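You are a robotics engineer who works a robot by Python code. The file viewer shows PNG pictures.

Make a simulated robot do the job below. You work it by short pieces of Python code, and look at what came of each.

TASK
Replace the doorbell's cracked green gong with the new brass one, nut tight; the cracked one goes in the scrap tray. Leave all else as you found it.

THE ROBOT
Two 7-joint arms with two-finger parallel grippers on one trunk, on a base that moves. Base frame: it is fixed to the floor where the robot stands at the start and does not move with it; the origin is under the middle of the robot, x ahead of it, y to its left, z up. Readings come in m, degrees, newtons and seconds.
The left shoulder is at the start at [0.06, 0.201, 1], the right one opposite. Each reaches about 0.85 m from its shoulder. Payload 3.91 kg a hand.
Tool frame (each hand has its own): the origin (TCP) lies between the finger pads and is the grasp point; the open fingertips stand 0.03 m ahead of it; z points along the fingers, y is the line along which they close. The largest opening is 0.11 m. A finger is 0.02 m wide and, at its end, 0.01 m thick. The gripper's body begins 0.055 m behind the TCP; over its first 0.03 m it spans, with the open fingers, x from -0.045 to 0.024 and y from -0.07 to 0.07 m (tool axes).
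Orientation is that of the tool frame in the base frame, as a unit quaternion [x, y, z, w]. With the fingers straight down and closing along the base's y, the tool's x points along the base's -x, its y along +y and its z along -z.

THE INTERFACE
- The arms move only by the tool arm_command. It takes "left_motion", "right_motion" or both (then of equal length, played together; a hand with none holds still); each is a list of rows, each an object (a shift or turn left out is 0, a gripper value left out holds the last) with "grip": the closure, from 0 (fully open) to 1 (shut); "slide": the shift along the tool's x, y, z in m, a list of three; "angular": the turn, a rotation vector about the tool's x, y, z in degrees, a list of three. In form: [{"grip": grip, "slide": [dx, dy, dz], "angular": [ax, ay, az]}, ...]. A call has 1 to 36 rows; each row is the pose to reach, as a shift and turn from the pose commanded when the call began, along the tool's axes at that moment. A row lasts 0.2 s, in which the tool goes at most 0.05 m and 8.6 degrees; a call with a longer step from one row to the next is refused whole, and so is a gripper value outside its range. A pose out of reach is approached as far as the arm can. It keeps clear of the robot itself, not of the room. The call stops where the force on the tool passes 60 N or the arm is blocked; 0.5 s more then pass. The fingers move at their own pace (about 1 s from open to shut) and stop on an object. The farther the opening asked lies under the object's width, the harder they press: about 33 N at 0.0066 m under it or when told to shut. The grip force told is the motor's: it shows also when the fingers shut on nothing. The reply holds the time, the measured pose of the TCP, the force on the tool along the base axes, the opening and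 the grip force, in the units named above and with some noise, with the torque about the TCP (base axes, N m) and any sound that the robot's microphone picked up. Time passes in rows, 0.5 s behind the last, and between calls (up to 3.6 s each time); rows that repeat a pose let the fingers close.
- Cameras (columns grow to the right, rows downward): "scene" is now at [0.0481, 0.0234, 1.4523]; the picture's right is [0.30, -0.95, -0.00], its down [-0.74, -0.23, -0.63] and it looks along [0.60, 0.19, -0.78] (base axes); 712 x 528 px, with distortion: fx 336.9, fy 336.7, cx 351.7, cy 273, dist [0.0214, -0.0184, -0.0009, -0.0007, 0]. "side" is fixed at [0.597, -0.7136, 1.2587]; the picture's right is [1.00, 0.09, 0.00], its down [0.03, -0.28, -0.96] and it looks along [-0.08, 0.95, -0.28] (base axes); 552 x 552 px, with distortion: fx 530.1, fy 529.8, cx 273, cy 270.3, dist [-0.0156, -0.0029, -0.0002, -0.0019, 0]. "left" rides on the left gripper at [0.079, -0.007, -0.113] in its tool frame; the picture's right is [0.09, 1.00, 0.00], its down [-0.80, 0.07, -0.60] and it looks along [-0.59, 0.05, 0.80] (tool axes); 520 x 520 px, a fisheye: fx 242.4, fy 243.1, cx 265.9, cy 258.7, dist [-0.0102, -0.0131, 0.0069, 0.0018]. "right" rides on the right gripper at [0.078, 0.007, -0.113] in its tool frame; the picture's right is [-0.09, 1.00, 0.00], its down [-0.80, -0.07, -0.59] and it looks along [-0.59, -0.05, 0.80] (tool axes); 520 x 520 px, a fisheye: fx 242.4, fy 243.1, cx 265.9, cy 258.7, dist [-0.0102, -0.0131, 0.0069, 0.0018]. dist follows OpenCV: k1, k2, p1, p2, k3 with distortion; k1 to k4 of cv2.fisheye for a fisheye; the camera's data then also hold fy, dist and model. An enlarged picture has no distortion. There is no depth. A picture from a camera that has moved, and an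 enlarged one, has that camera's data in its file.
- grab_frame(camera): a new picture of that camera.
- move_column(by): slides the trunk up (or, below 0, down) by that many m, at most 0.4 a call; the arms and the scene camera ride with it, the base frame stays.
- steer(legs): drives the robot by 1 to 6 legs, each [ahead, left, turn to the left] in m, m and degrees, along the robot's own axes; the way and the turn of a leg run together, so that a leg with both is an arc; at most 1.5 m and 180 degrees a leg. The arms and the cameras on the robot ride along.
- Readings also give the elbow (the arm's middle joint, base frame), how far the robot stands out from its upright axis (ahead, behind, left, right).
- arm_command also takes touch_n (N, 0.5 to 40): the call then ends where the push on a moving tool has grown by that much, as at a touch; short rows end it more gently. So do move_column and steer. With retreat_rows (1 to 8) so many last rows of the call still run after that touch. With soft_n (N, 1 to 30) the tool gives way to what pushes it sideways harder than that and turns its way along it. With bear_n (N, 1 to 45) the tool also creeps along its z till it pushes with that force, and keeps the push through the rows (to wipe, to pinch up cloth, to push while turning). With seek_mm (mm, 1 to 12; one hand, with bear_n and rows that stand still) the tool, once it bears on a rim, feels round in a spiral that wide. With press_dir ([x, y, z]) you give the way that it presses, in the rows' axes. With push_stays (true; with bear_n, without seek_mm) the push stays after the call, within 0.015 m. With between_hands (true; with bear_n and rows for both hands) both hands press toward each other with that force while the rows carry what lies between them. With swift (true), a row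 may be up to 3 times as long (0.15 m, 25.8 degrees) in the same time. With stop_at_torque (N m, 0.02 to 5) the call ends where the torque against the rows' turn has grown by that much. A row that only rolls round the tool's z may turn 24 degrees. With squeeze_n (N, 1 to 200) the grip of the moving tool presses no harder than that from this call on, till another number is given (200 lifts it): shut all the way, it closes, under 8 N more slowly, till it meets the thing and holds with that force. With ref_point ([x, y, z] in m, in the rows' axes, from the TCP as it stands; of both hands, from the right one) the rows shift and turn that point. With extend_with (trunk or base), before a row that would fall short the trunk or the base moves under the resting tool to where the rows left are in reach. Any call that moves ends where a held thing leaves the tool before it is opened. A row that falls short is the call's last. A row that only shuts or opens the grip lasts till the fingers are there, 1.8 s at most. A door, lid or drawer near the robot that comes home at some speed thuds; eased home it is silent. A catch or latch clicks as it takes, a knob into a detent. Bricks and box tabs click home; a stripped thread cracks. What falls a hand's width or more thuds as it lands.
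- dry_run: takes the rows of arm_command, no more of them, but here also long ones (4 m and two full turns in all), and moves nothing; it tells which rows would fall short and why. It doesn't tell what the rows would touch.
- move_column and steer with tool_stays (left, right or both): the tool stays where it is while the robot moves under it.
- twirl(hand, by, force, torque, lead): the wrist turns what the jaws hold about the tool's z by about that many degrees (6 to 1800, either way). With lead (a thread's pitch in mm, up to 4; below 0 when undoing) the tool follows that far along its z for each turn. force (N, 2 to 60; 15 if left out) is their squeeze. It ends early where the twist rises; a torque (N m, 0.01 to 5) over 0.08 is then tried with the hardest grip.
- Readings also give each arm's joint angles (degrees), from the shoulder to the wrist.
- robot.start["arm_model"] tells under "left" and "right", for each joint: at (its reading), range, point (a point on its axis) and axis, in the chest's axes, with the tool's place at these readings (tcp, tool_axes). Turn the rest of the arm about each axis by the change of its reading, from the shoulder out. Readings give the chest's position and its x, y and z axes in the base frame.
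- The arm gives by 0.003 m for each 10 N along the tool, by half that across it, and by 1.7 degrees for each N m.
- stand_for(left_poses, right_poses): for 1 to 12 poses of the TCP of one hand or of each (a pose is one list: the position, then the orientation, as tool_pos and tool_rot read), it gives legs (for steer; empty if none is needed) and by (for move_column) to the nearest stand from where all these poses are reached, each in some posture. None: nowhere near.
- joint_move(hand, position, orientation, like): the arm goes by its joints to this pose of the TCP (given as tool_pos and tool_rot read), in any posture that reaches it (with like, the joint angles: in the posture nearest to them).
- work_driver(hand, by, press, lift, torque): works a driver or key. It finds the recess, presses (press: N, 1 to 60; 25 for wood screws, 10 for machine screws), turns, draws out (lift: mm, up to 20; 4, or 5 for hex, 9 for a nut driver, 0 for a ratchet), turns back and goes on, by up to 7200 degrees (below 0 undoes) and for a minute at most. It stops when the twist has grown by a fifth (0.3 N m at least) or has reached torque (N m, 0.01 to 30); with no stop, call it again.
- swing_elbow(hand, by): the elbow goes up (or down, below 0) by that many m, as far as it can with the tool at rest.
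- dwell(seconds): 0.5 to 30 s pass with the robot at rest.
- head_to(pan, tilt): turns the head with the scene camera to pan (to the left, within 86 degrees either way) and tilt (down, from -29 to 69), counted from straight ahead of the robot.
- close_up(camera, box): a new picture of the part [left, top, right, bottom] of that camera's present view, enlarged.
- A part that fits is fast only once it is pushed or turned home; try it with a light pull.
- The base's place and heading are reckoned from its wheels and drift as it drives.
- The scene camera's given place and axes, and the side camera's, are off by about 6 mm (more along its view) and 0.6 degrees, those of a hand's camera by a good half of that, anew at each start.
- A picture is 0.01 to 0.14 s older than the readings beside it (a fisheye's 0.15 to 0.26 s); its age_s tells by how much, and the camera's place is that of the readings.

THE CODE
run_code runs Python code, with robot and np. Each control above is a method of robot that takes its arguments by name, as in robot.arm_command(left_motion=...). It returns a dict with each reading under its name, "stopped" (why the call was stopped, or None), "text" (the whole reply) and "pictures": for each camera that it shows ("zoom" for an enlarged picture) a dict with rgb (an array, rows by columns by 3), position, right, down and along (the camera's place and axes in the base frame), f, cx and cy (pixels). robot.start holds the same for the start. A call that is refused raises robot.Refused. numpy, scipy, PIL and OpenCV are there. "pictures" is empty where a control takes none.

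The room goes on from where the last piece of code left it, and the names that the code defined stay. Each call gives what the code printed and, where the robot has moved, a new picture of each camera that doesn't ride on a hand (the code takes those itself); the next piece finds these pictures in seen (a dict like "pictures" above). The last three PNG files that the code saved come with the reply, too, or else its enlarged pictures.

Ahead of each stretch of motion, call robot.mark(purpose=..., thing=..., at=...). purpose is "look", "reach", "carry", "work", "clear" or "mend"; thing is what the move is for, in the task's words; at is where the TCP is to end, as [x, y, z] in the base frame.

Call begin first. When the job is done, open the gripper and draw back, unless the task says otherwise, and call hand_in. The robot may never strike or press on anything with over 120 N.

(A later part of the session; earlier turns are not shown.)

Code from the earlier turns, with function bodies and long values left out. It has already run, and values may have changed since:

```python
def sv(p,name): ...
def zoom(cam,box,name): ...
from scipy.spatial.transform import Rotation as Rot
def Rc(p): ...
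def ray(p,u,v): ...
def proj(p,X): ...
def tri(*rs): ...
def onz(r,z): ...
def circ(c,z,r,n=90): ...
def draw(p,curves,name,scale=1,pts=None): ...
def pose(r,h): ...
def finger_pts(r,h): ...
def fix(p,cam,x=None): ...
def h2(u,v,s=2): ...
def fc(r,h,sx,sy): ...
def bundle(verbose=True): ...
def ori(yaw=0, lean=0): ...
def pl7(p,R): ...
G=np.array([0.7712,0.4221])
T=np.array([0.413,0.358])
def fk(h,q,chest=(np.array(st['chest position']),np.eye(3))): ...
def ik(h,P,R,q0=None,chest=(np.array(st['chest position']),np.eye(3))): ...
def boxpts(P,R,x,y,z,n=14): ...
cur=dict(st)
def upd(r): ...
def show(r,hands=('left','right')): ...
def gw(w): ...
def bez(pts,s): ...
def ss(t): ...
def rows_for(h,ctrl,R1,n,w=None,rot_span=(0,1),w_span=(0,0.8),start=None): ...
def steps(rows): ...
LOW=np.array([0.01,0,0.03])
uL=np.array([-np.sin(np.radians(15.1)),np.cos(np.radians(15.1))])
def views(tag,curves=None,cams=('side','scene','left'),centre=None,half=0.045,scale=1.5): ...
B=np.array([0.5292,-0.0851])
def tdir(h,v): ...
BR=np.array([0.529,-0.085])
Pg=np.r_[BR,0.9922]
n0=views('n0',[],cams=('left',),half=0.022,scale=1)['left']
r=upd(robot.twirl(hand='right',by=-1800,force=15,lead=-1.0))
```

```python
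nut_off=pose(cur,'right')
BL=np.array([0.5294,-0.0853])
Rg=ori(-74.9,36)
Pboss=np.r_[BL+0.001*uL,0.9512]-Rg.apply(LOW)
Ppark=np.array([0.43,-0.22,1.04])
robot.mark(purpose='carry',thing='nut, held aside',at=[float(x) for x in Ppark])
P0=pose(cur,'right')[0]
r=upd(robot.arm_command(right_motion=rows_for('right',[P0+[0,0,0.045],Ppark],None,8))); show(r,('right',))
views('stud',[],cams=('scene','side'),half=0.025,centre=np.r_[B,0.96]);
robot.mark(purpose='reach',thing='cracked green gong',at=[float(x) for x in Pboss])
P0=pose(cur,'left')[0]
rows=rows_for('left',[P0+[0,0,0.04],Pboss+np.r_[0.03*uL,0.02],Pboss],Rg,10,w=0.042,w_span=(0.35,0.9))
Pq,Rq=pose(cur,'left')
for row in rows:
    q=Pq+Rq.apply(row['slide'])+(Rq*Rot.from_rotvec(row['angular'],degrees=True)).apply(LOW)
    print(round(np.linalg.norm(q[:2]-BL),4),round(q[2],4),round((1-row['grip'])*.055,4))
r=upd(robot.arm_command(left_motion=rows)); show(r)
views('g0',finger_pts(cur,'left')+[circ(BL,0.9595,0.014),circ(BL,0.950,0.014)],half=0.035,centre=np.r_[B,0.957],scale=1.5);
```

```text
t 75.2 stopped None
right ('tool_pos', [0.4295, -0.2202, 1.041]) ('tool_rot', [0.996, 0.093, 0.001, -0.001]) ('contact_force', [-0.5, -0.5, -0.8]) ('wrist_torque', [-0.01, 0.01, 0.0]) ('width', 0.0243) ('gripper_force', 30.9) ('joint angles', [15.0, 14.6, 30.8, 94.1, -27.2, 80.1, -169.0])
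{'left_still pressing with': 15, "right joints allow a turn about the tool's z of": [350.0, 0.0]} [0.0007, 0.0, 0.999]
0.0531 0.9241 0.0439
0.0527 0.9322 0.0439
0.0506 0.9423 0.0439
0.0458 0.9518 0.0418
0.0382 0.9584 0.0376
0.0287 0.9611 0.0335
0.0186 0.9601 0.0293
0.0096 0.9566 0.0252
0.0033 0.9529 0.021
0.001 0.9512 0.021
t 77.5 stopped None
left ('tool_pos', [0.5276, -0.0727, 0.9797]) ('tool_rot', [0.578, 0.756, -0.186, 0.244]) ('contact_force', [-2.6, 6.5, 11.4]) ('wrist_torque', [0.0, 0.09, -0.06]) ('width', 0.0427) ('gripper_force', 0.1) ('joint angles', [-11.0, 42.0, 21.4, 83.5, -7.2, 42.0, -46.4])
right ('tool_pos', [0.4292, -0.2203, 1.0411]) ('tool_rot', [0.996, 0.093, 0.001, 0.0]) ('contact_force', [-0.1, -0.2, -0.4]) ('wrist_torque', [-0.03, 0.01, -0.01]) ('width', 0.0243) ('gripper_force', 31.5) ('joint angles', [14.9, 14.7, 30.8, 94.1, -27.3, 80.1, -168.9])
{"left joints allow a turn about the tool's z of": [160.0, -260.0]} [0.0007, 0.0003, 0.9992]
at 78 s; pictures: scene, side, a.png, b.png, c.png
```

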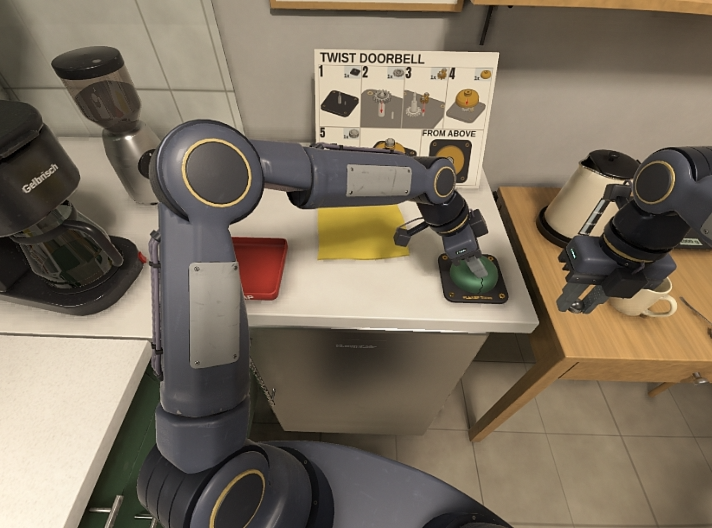

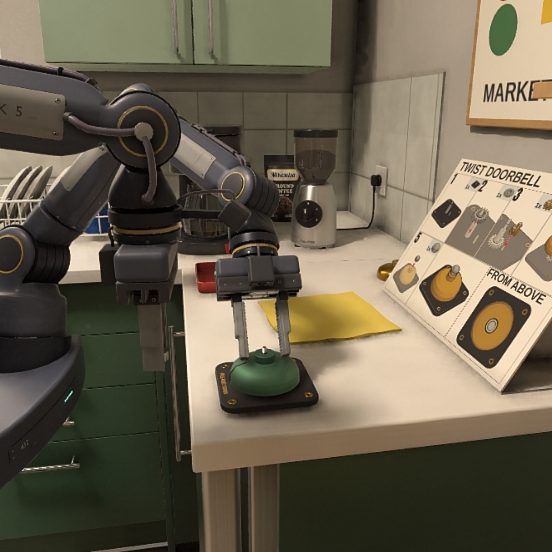

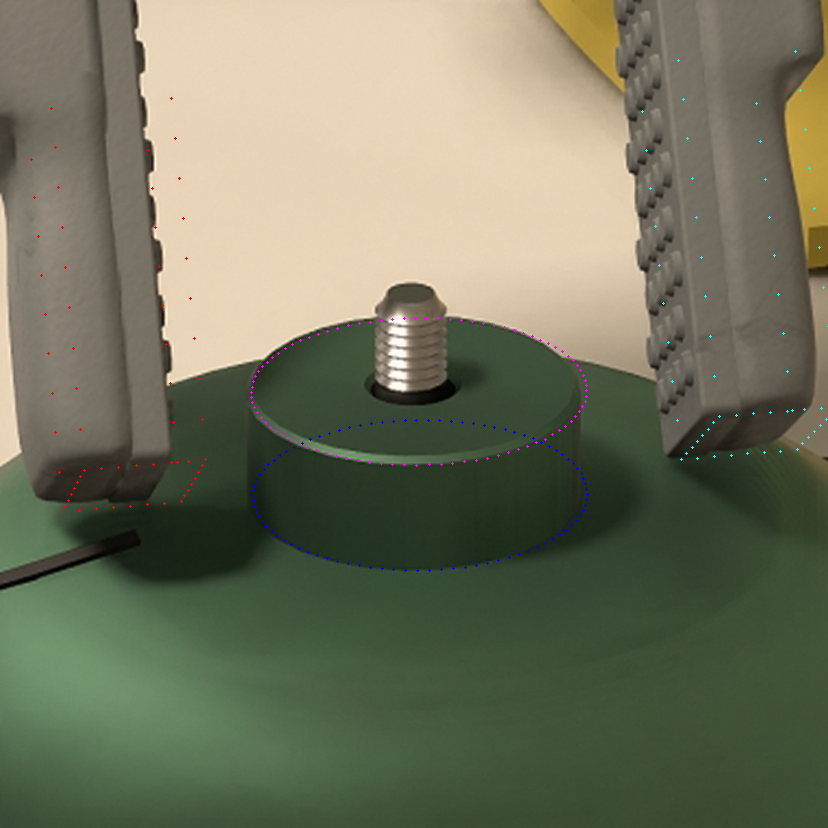

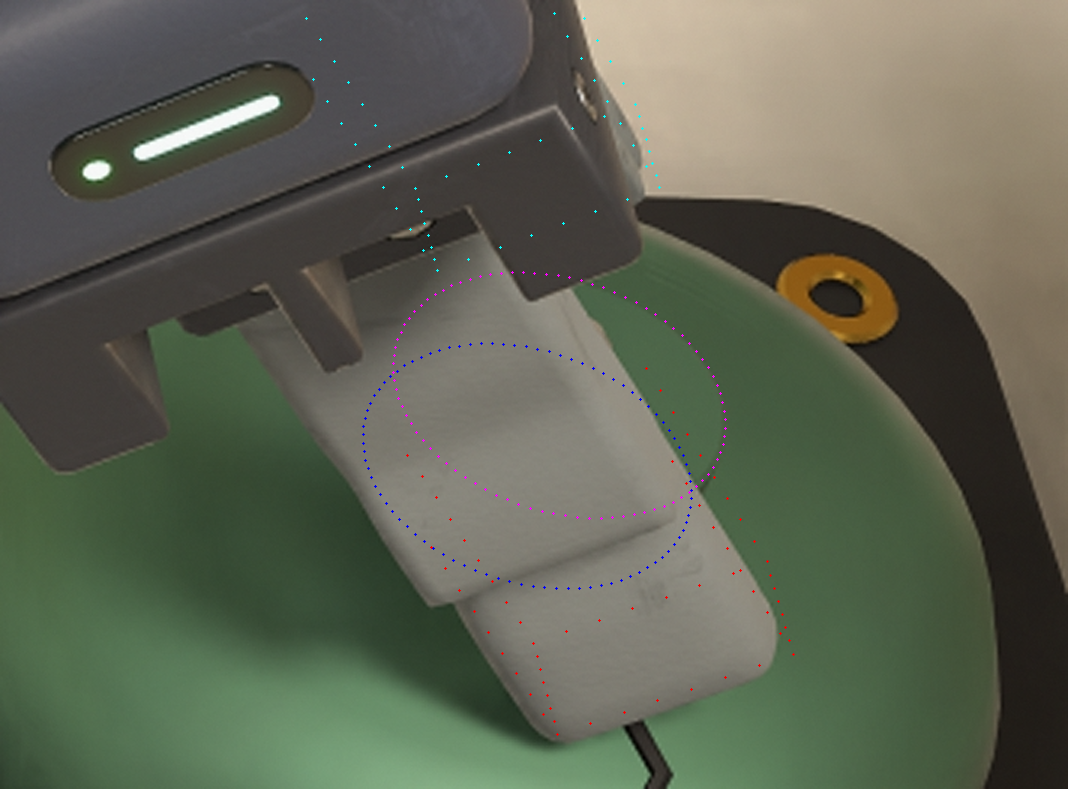

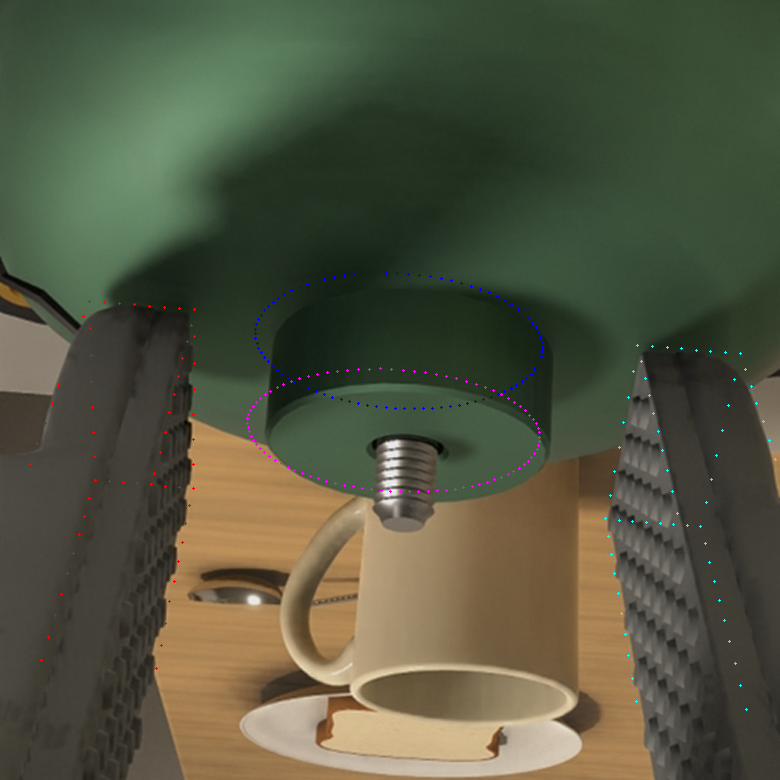

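```python
def rel(h,d,n=1,grip=None,hold=0):
    rows=[]
    for i in range(1,n+1):
        row={'slide':tdir(h,np.array(d)*ss(i/n))}
        if grip is not None: row['grip']=grip
        rows.append(row)
    return rows+[rows[-1]]*hold
d=-0.004*Rg.apply([0,0,1])+[0,0,0.0008]
robot.mark(purpose='reach',thing='cracked green gong',at=[float(x) for x in Pboss])
rows=rel('left',d,1); rows.append(dict(rows[0],grip=1.0))
r=upd(robot.arm_command(left_motion=rows)); show(r,('left',))
views('g1',finger_pts(cur,'left')+[circ(BL,0.9595,0.014),circ(BL,0.950,0.014)],half=0.035,centre=np.r_[B,0.957],scale=1.5);
```

```text
t 78.6 stopped None
left ('tool_pos', [0.5267, -0.073, 0.9812]) ('tool_rot', [0.578, 0.756, -0.185, 0.246]) ('contact_force', [1.1, 0.4, 3.6]) ('wrist_torque', [-0.02, -0.1, 0.02]) ('width', 0.0274) ('gripper_force', 33.1) ('joint angles', [-11.0, 41.7, 21.4, 83.8, -7.2, 41.8, -46.3])
{"left joints allow a turn about the tool's z of": [160.0, -260.0]} [0.0021, -0.0009, 1.0]
at 79 s; pictures: scene, side, a.png, b.png, c.png
```

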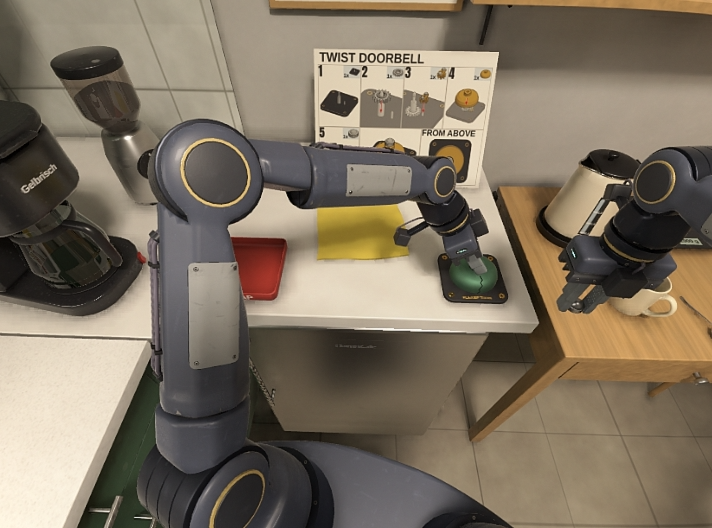

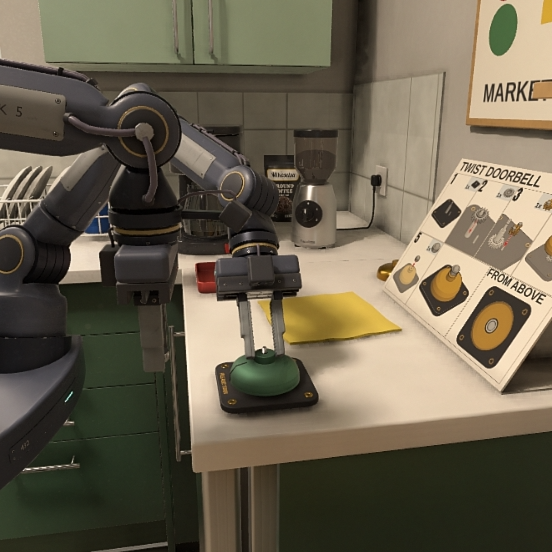

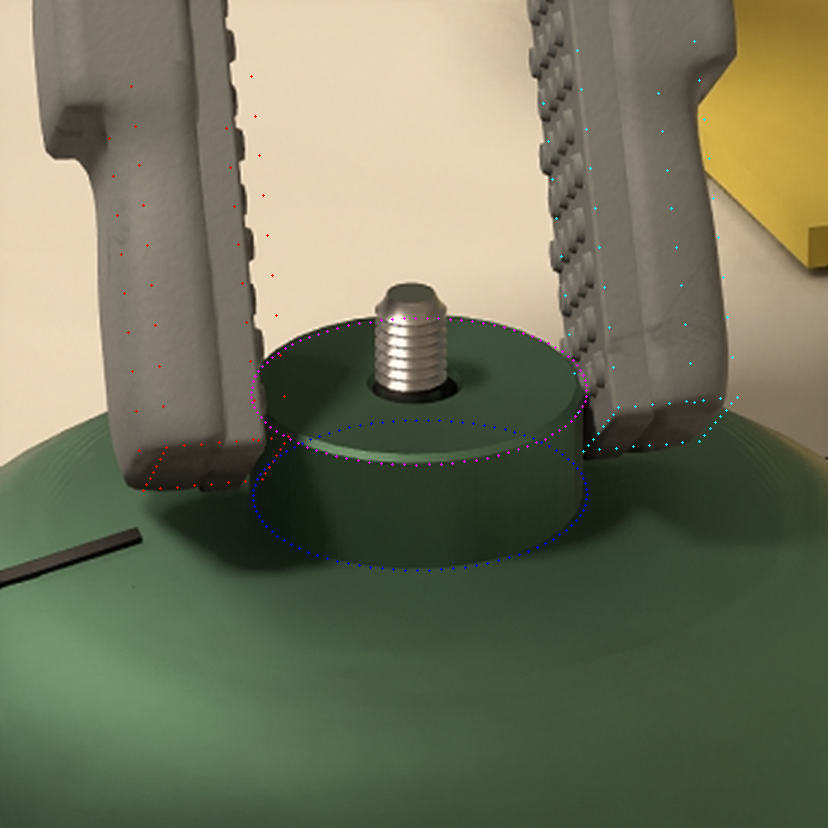

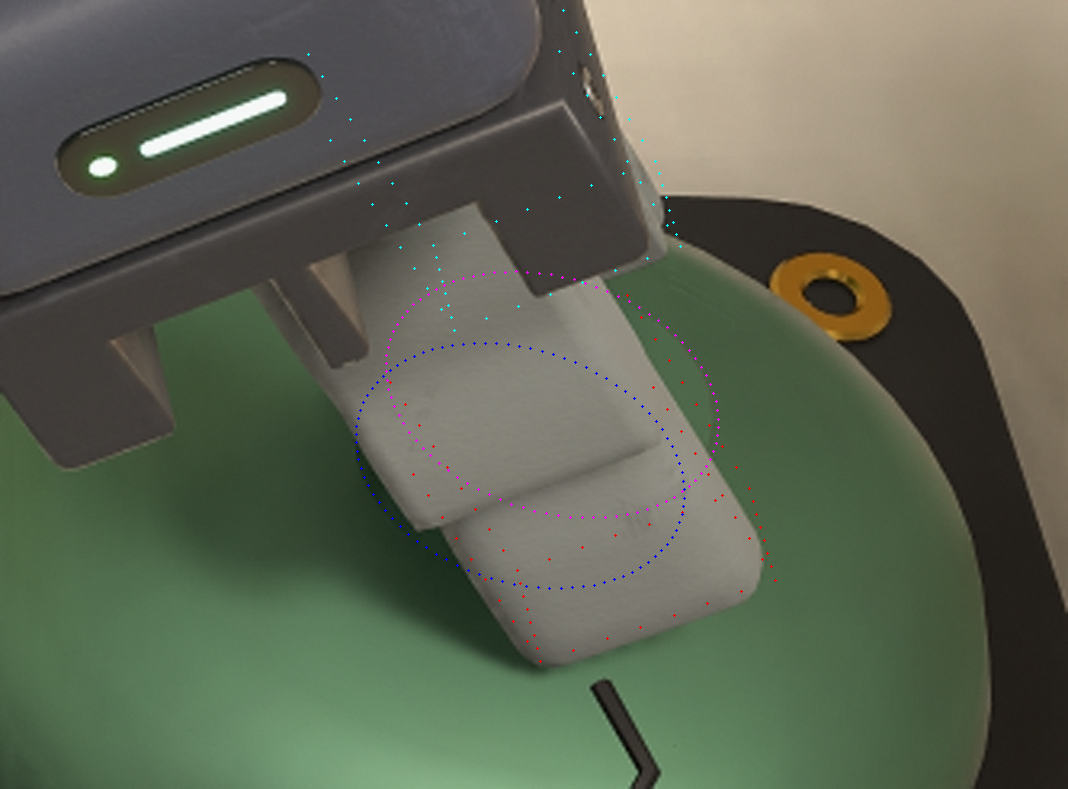

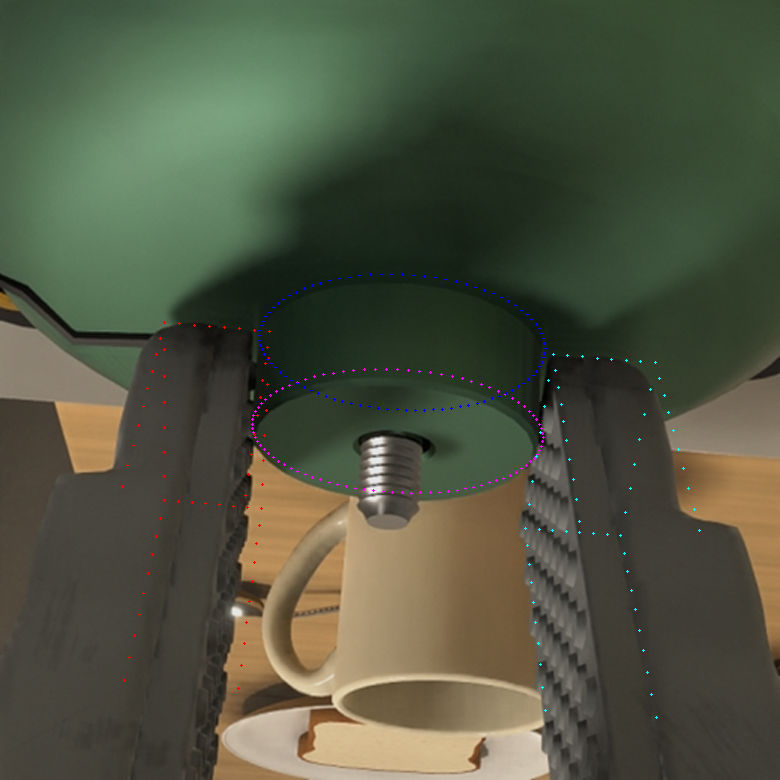

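```python
seat=pose(cur,'left')
Rt=ori(0,36)
Ptray=np.r_[T,0.9435]-Rt.apply(LOW)
robot.mark(purpose='carry',thing='cracked green gong, to the scrap tray',at=[float(x) for x in Ptray])
zs_=[0.002,0.006,0.012,0.02,0.031,0.044,0.056,0.064,0.067]
r=upd(robot.arm_command(left_motion=[{'slide':tdir('left',[0,0,z])} for z in zs_])); show(r,('left',))
views('g2',[],half=0.06,centre=np.r_[B,0.965],scale=1.5);
```

```text
t 80.8 stopped None
left ('tool_pos', [0.5251, -0.0742, 1.0464]) ('tool_rot', [0.579, 0.756, -0.186, 0.243]) ('contact_force', [-0.1, 0.1, -2.1]) ('wrist_torque', [0.03, -0.01, 0.01]) ('width', 0.0274) ('gripper_force', 33.0) ('joint angles', [-13.6, 38.0, 22.0, 77.3, -6.5, 51.7, -43.6])
{"left joints allow a turn about the tool's z of": [160.0, -250.0]} [0.0022, -0.0009, 0.9999]
at 81 s; pictures: scene, side, a.png, b.png, c.png
```

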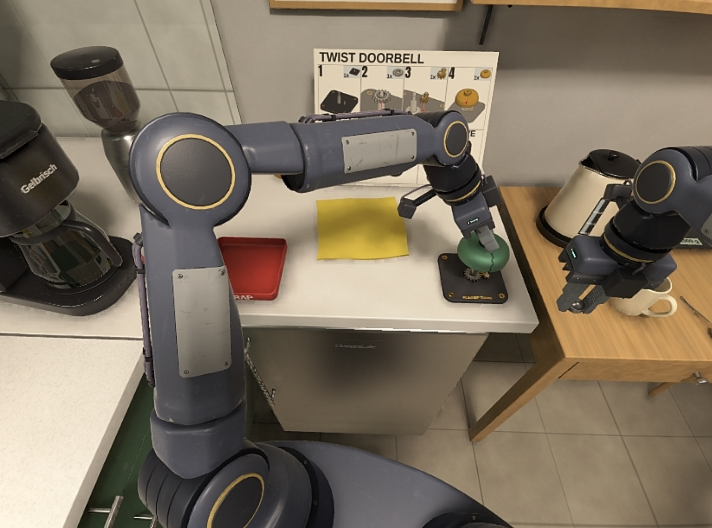

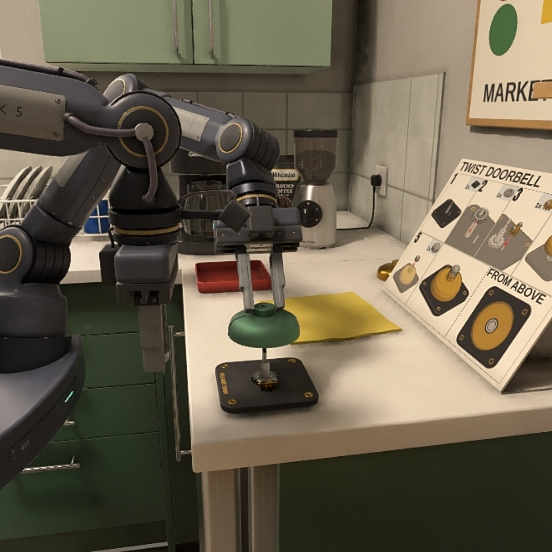

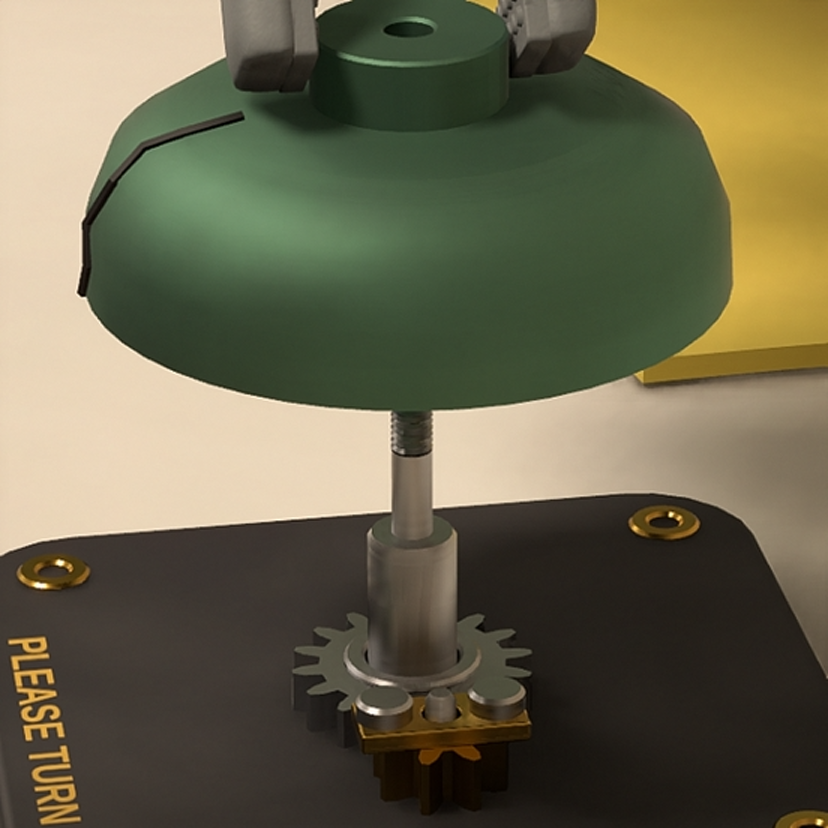

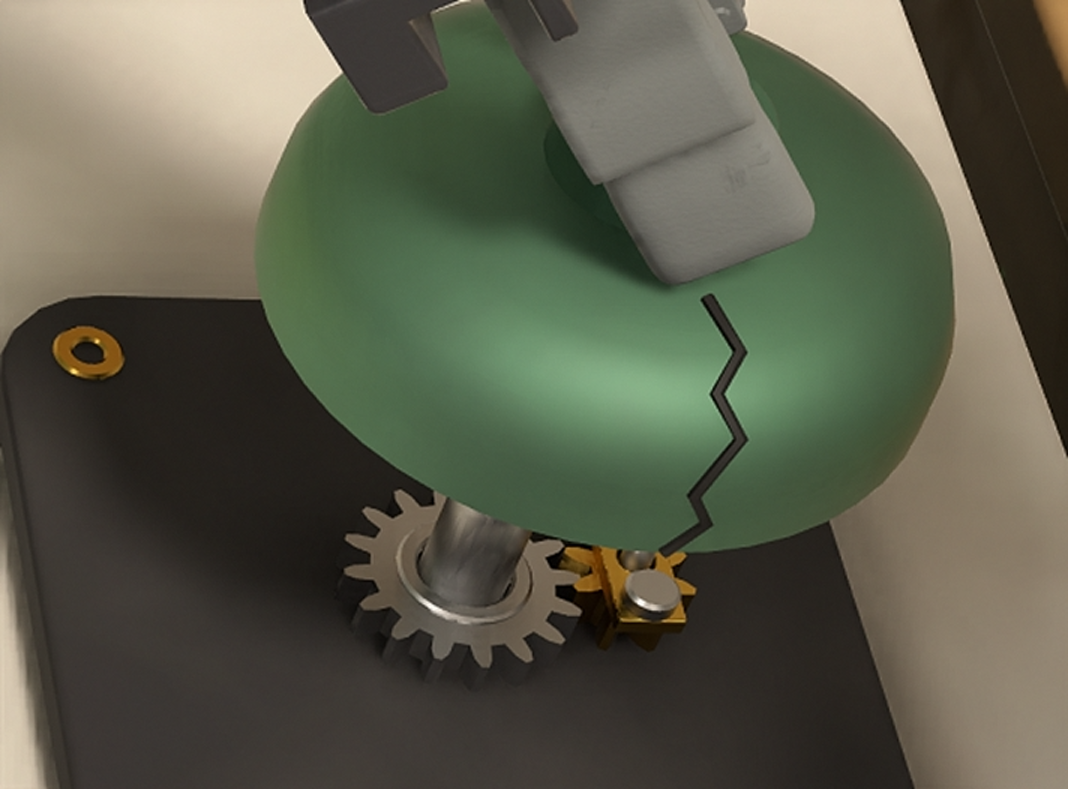

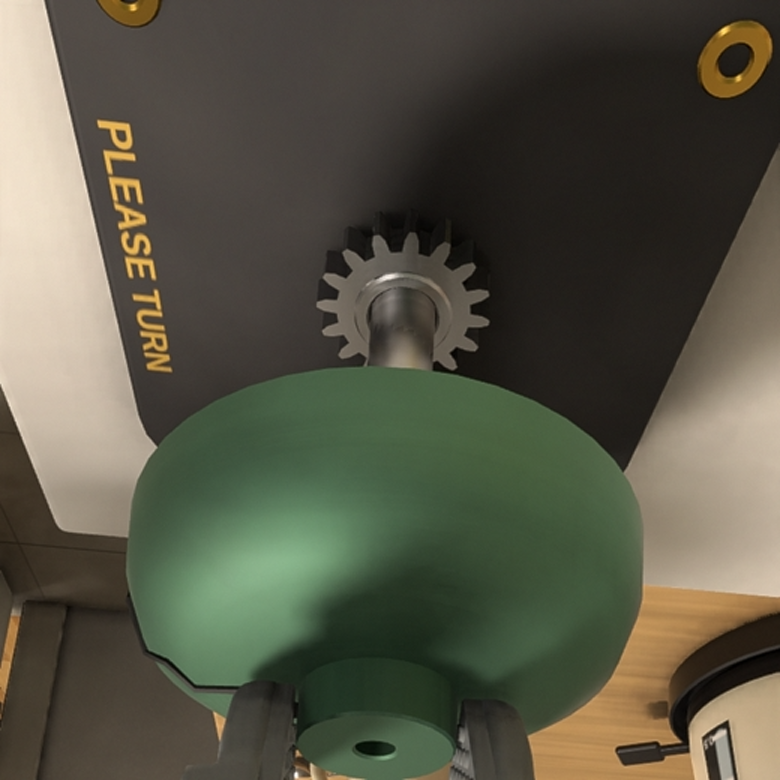

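```python
Rt=ori(-5,36)
Ptray=np.r_[T,0.9425]-Rt.apply(LOW)
rows=rows_for('left',[Ptray+[0.02,-0.08,0.11],Ptray+[0,0,0.09],Ptray+[0,0,0.007]],Rt,18,rot_span=(0,0.9))
def trace(h,rows,pt=LOW):
    Pq,Rq=pose(cur,h)
    return np.array([Pq+Rq.apply(row['slide'])+(Rq*Rot.from_rotvec(row.get('angular',[0,0,0]),degrees=True)).apply(pt) for row in rows])
q=trace('left',rows); print(np.c_[np.linalg.norm(q[:,:2]-T,axis=1),q[:,2]-0.0295],steps(rows))
t=robot.dry_run(left_motion=rows)['text']; print(t)
assert 'every row' in t and steps(rows)[0]<0.05
r=upd(robot.arm_command(left_motion=rows)); show(r,('left',))
r=upd(robot.arm_command(left_motion=[{'slide':tdir('left',[0,0,-0.0025*i])} for i in range(1,7)],touch_n=3)); show(r,('left',))
views('t0',[],cams=('side','left'),half=0.1,centre=np.r_[T,0.94],scale=1.5);
```

```text
[[0.4461 0.9876]
 [0.4191 0.9902]
 [0.3788 0.9938]
 [0.3299 0.9977]
 [0.2767 1.0012]
 [0.2235 1.0034]
 [0.1733 1.0039]
 [0.1287 1.0022]
 [0.091  0.9981]
 [0.0609 0.9914]
 [0.0381 0.9826]
 [0.0219 0.972 ]
 [0.0112 0.9603]
 [0.0049 0.9484]
 [0.0016 0.9374]
 [0.0003 0.9283]
 [0.     0.9222]
 [0.     0.92  ]] (np.float64(0.053052827408818434), np.float64(6.447563114484106))
every row is in reach
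Traceback (most recent call last):
  File "code21", line 10, in <module>
    assert 'every row' in t and steps(rows)[0]<0.05
           ^^^^^^^^^^^^^^^^^^^^^^^^^^^^^^^^^^^^^^^^
AssertionError
at 81 s; pictures: scene, side
```

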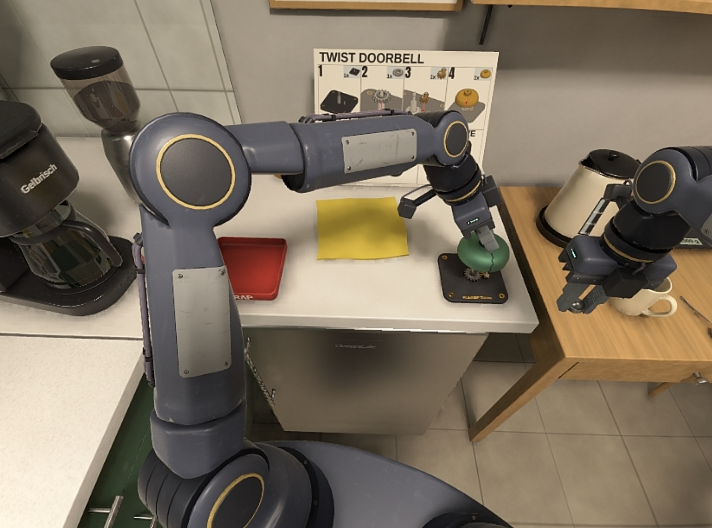

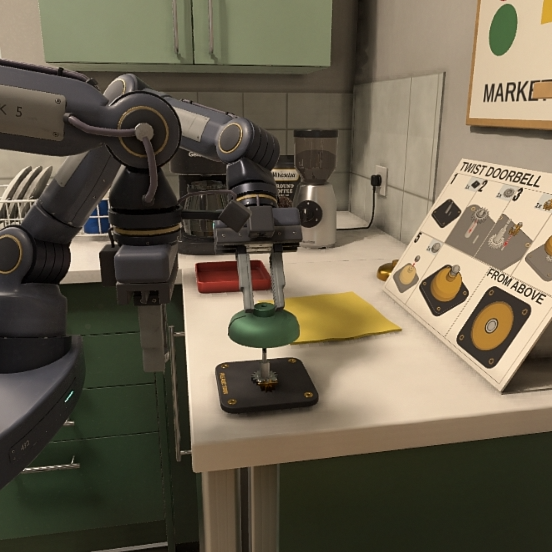

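```python
rows=rows_for('left',[Ptray+[0.04,-0.16,0.11],Ptray+[0,0,0.09],Ptray+[0,0,0.007]],Rt,19,rot_span=(0,0.9))
print(steps(rows)); assert steps(rows)[0]<0.05
r=upd(robot.arm_command(left_motion=rows)); show(r,('left',))
assert r['stopped'] is None
r=upd(robot.arm_command(left_motion=[{'slide':tdir('left',[0,0,-0.0025*i])} for i in range(1,7)],touch_n=3)); show(r,('left',))
views('t0',[],cams=('side','left'),half=0.1,centre=np.r_[T,0.94],scale=1.5);
```

```text
(np.float64(0.04609894919852844), np.float64(6.123757415786726))
t 84.9 stopped None
left ('tool_pos', [0.4043, 0.3616, 0.9783]) ('tool_rot', [0.041, 0.95, -0.013, 0.309]) ('contact_force', [0.3, -0.1, -2.0]) ('wrist_torque', [0.03, 0.07, -0.02]) ('width', 0.0274) ('gripper_force', 33.3) ('joint angles', [24.9, -4.9, -1.3, 121.9, 7.1, 24.1, -43.1])
{"left joints allow a turn about the tool's z of": [130.0, -220.0]} [0.0005, 0.0016, 1.0001]
t 86.5 stopped stopped in row 5 (left hand): the force on the tool changed by as much as was asked; the commanded pose now lies on the row's line, as far along as the tool got
left ('tool_pos', [0.4065, 0.3605, 0.9717]) ('tool_rot', [0.041, 0.95, -0.013, 0.31]) ('contact_force', [-0.4, -0.5, 0.5]) ('wrist_torque', [-0.01, -0.05, 0.02]) ('width', 0.0274) ('gripper_force', 33.4) ('joint angles', [24.7, -3.9, -1.8, 122.6, 8.3, 22.5, -44.5])
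{"left joints allow a turn about the tool's z of": [130.0, -220.0], 'stopped in row 5 (left hand)': "the force on the tool changed by as much as was asked; the commanded pose now lies on the row's line, as far along as the tool got"} [0.0004, 0.0016, 1.0001]
at 86 s; pictures: scene, side, a.png, b.png
```

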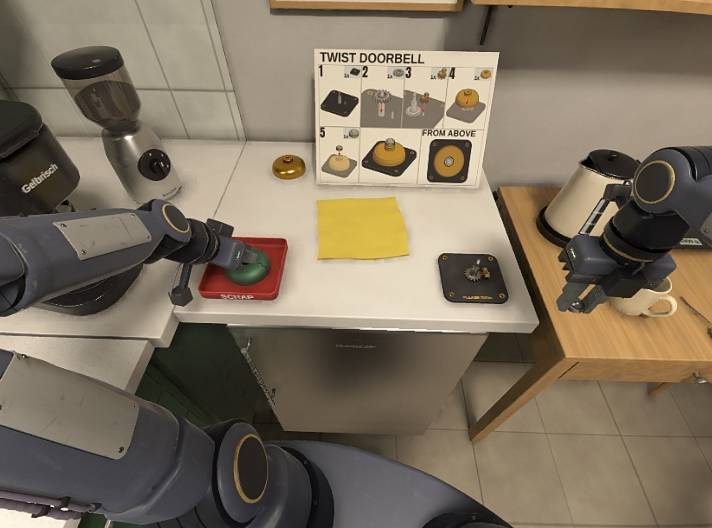

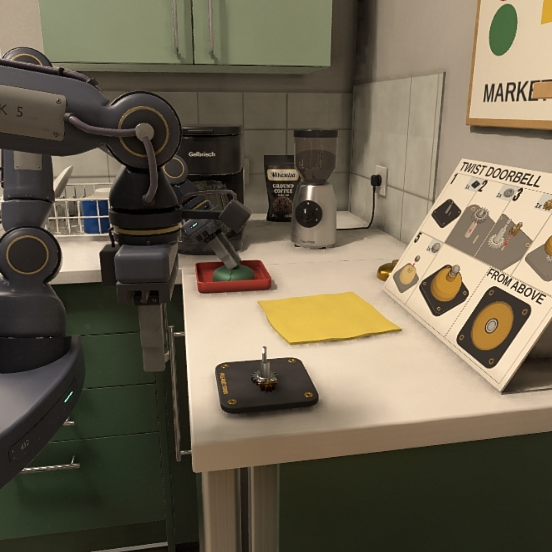

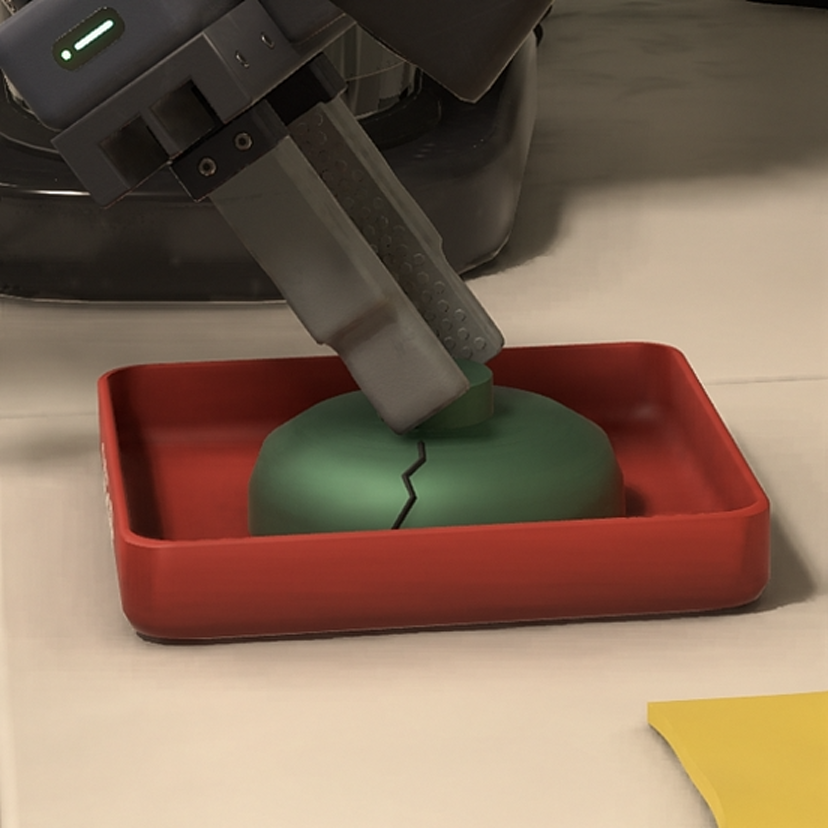

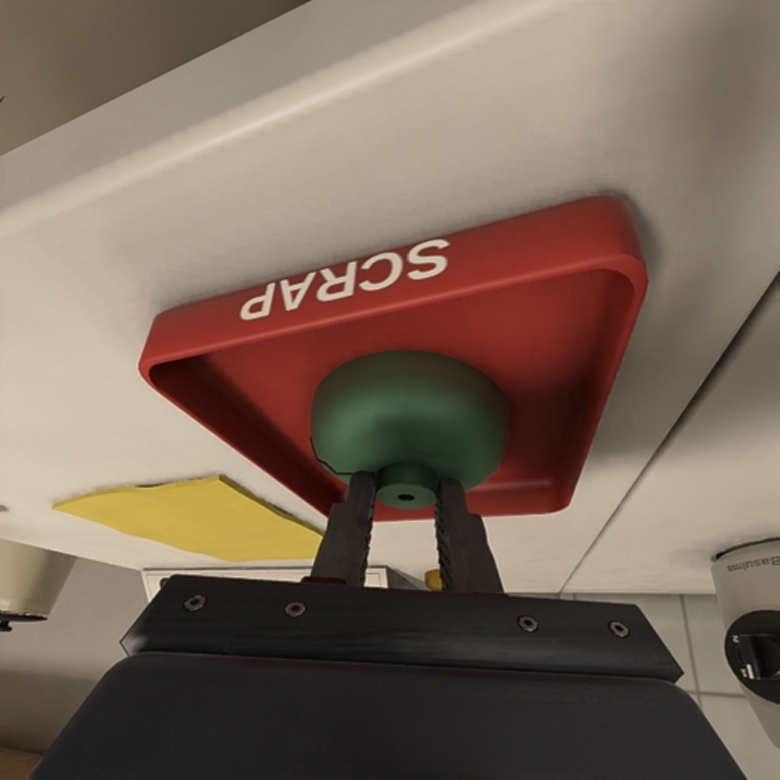

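```python
views('post',[],cams=('side','scene'),half=0.04,centre=np.r_[B,0.945],scale=1.5)
robot.mark(purpose='clear',thing='cracked green gong',at=[float(x) for x in pose(cur,'left')[0]])
r=upd(robot.arm_command(left_motion=[{'grip':gw(0.046)}])); show(r,('left',))
Rb=ori(10,36); hb=np.array([np.cos(np.radians(10)),np.sin(np.radians(10))])
Pb=np.r_[G-0.0015*hb,0.9392]-Rb.apply(LOW)
Ph=Pb+np.r_[-0.008*hb,0.016]
robot.mark(purpose='reach',thing='new brass gong',at=[float(x) for x in Pb])
P0=pose(cur,'left')[0]
rows=rows_for('left',[P0+[0,0,0.07],Ph+np.r_[-0.07*hb,0.05],Ph],Rb,16)
t=robot.dry_run(left_motion=rows)['text']; print(t,steps(rows))
assert 'every row' in t and steps(rows)[0]<0.05
r=upd(robot.arm_command(left_motion=rows)); show(r,('left',))
views('b0',finger_pts(cur,'left')+[circ(G,0.947,0.014),circ(G,0.9375,0.014),circ(G,0.9095,0.0463)],half=0.055,centre=np.r_[G,0.94],scale=2);
```

```text
t 87.0 stopped None
left ('tool_pos', [0.4065, 0.3603, 0.972]) ('tool_rot', [0.041, 0.95, -0.013, 0.31]) ('contact_force', [0.3, -0.6, 0.0]) ('wrist_torque', [0.01, 0.04, 0.01]) ('width', 0.0464) ('gripper_force', 0.1) ('joint angles', [24.7, -4.0, -1.7, 122.6, 8.1, 22.6, -44.3])
{'left_mean force': [-0.15, -0.12, -0.09], 'right_mean force': [-0.2, 0.04, -0.72], "left joints allow a turn about the tool's z of": [130.0, -220.0]} [0.0004, 0.0016, 1.0002]
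every row is in reach (np.float64(0.044713243562753524), np.float64(1.3923784710459026))
t 90.7 stopped None
left ('tool_pos', [0.7515, 0.4188, 0.9842]) ('tool_rot', [-0.083, 0.947, 0.026, 0.309]) ('contact_force', [-0.1, 0.6, 0.3]) ('wrist_torque', [-0.01, 0.03, 0.0]) ('width', 0.0464) ('gripper_force', 0.0) ('joint angles', [13.5, 54.0, 1.2, 33.8, -18.2, 51.5, -3.6])
{"left joints allow a turn about the tool's z of": [170.0, -190.0]} [0.0018, 0.0011, 0.9992]
at 91 s; pictures: scene, side, a.png, b.png, c.png
```

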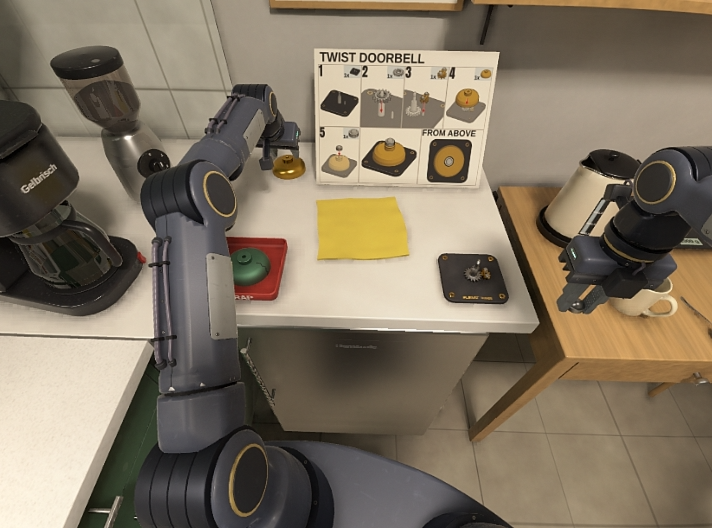

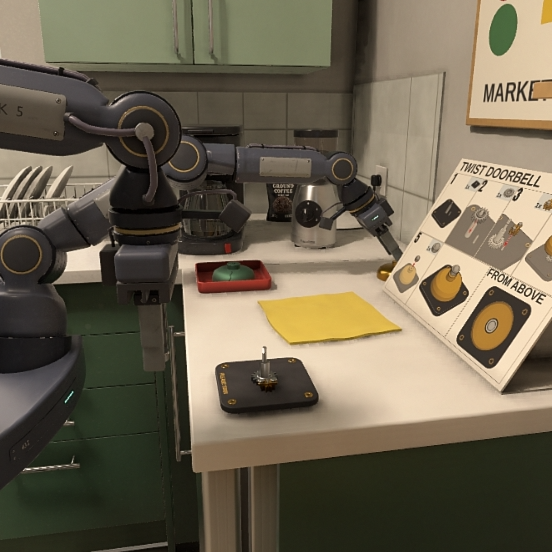

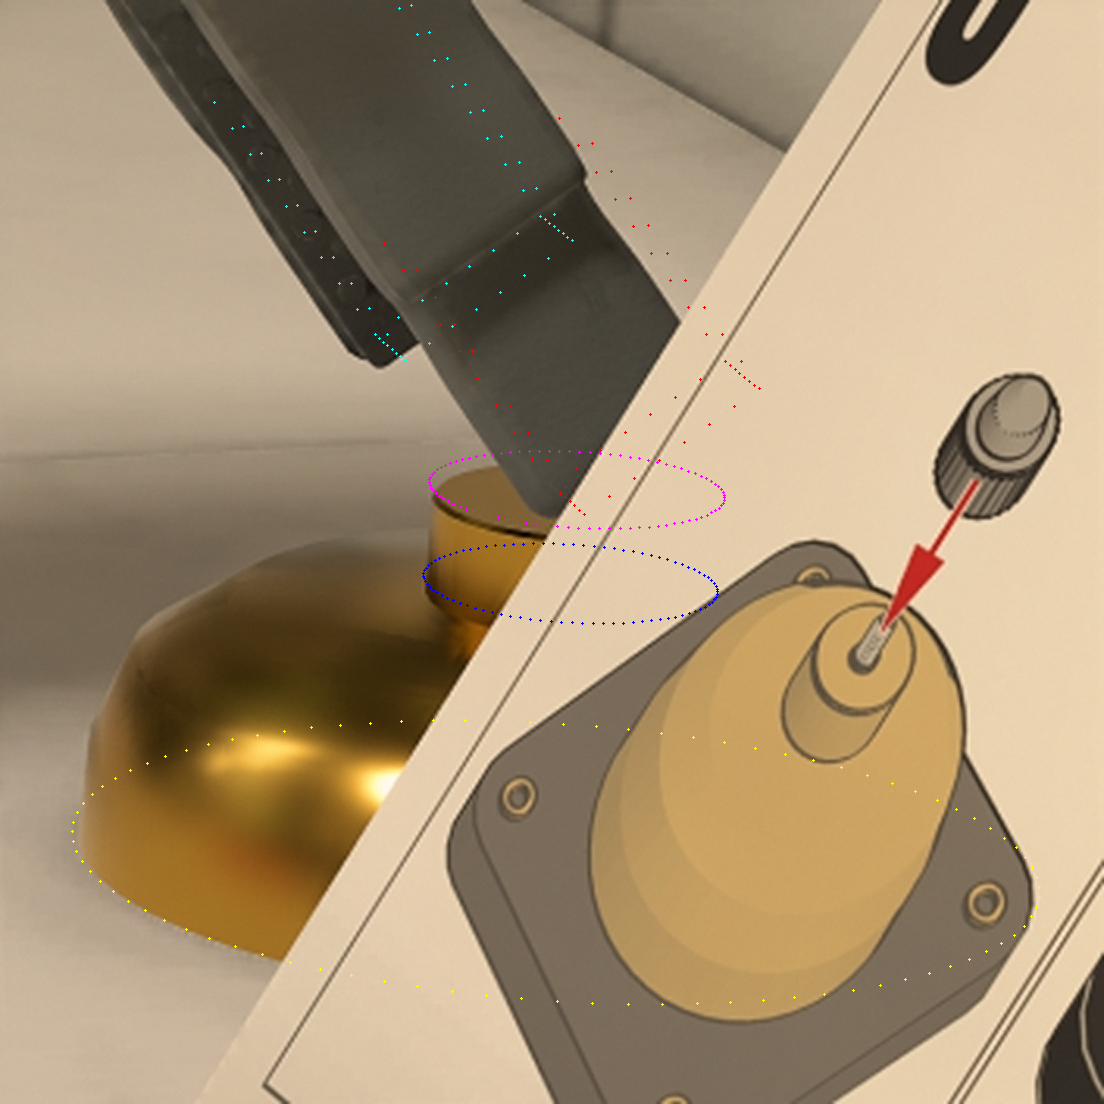

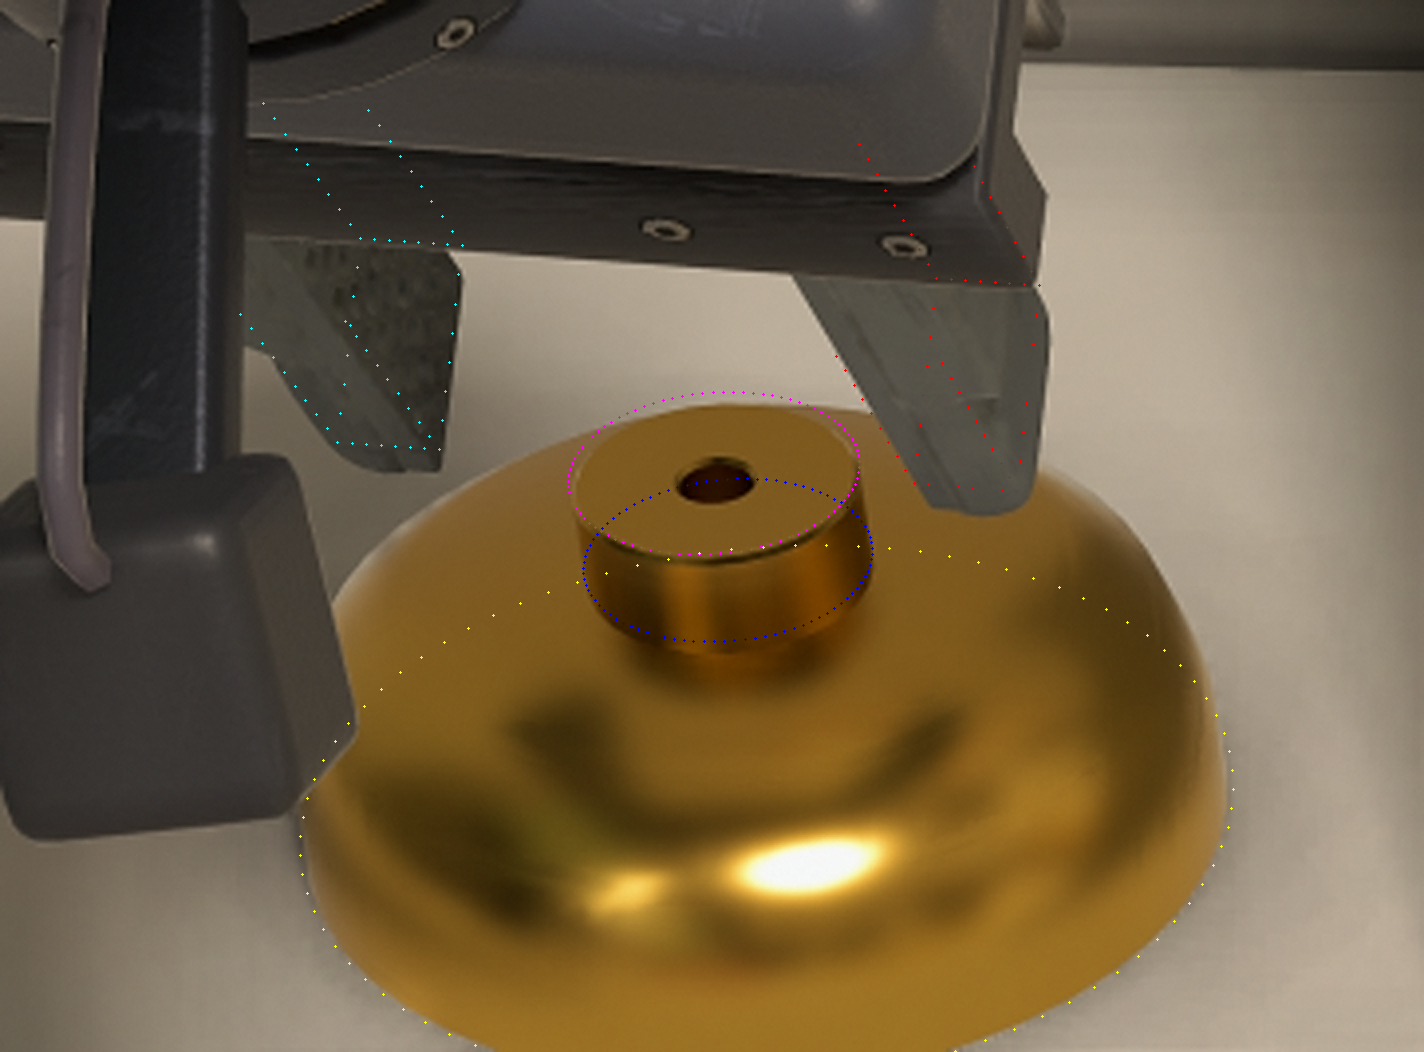

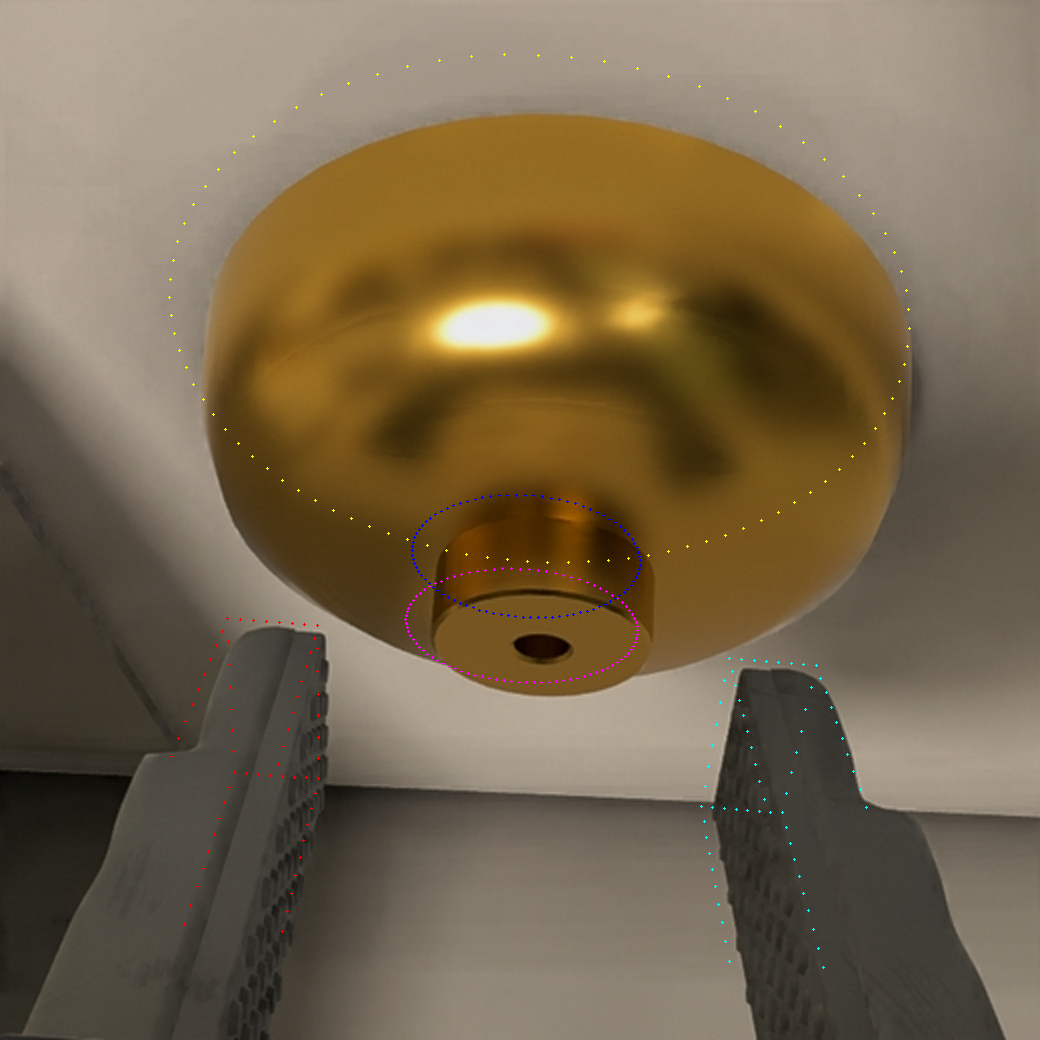

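```python
GL=G+[0.0026,0.0014]
Pb=np.r_[GL-0.0018*hb,0.9387]-Rb.apply(LOW)
robot.mark(purpose='reach',thing='new brass gong',at=[float(x) for x in Pb])
rows=rows_for('left',[Pb+[0,0,0.008],Pb],Rb,5,w=0.038)
r=upd(robot.arm_command(left_motion=rows)); show(r,('left',)); print(Pb)
if np.linalg.norm(np.array(r['left_tool_pos'])-Pb)<0.002 and np.linalg.norm(r['left_contact_force'])<4:
    r=upd(robot.arm_command(left_motion=[{'grip':1.0}])); show(r,('left',))
views('b1',finger_pts(cur,'left')+[circ(GL,0.947,0.014),circ(GL,0.9375,0.014)],half=0.035,centre=np.r_[GL,0.9445],scale=1.5);
```

```text
t 91.9 stopped None
left ('tool_pos', [0.7622, 0.4224, 0.9683]) ('tool_rot', [-0.082, 0.947, 0.026, 0.308]) ('contact_force', [0.6, 0.4, 0.0]) ('wrist_torque', [0.02, 0.02, 0.02]) ('width', 0.0384) ('gripper_force', 0.2) ('joint angles', [14.0, 58.0, 1.5, 28.8, -17.9, 52.5, -4.6])
{"left joints allow a turn about the tool's z of": [170.0, -180.0]} [0.0019, 0.0011, 0.9992]
[0.7626 0.4215 0.9688]
t 92.7 stopped None
left ('tool_pos', [0.7626, 0.4227, 0.9685]) ('tool_rot', [-0.083, 0.948, 0.026, 0.307]) ('contact_force', [0.2, 0.7, 0.2]) ('wrist_torque', [0.03, 0.0, 0.03]) ('width', 0.0275) ('gripper_force', 32.6) ('joint angles', [14.0, 58.2, 1.5, 28.4, -17.9, 52.8, -4.6])
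{'left_mean force': [0.06, 0.19, 0.15], 'right_mean force': [0.1, 0.05, -0.68], "left joints allow a turn about the tool's z of": [170.0, -180.0]} [0.0019, 0.0011, 0.9992]
at 93 s; pictures: scene, side, a.png, b.png, c.png
```

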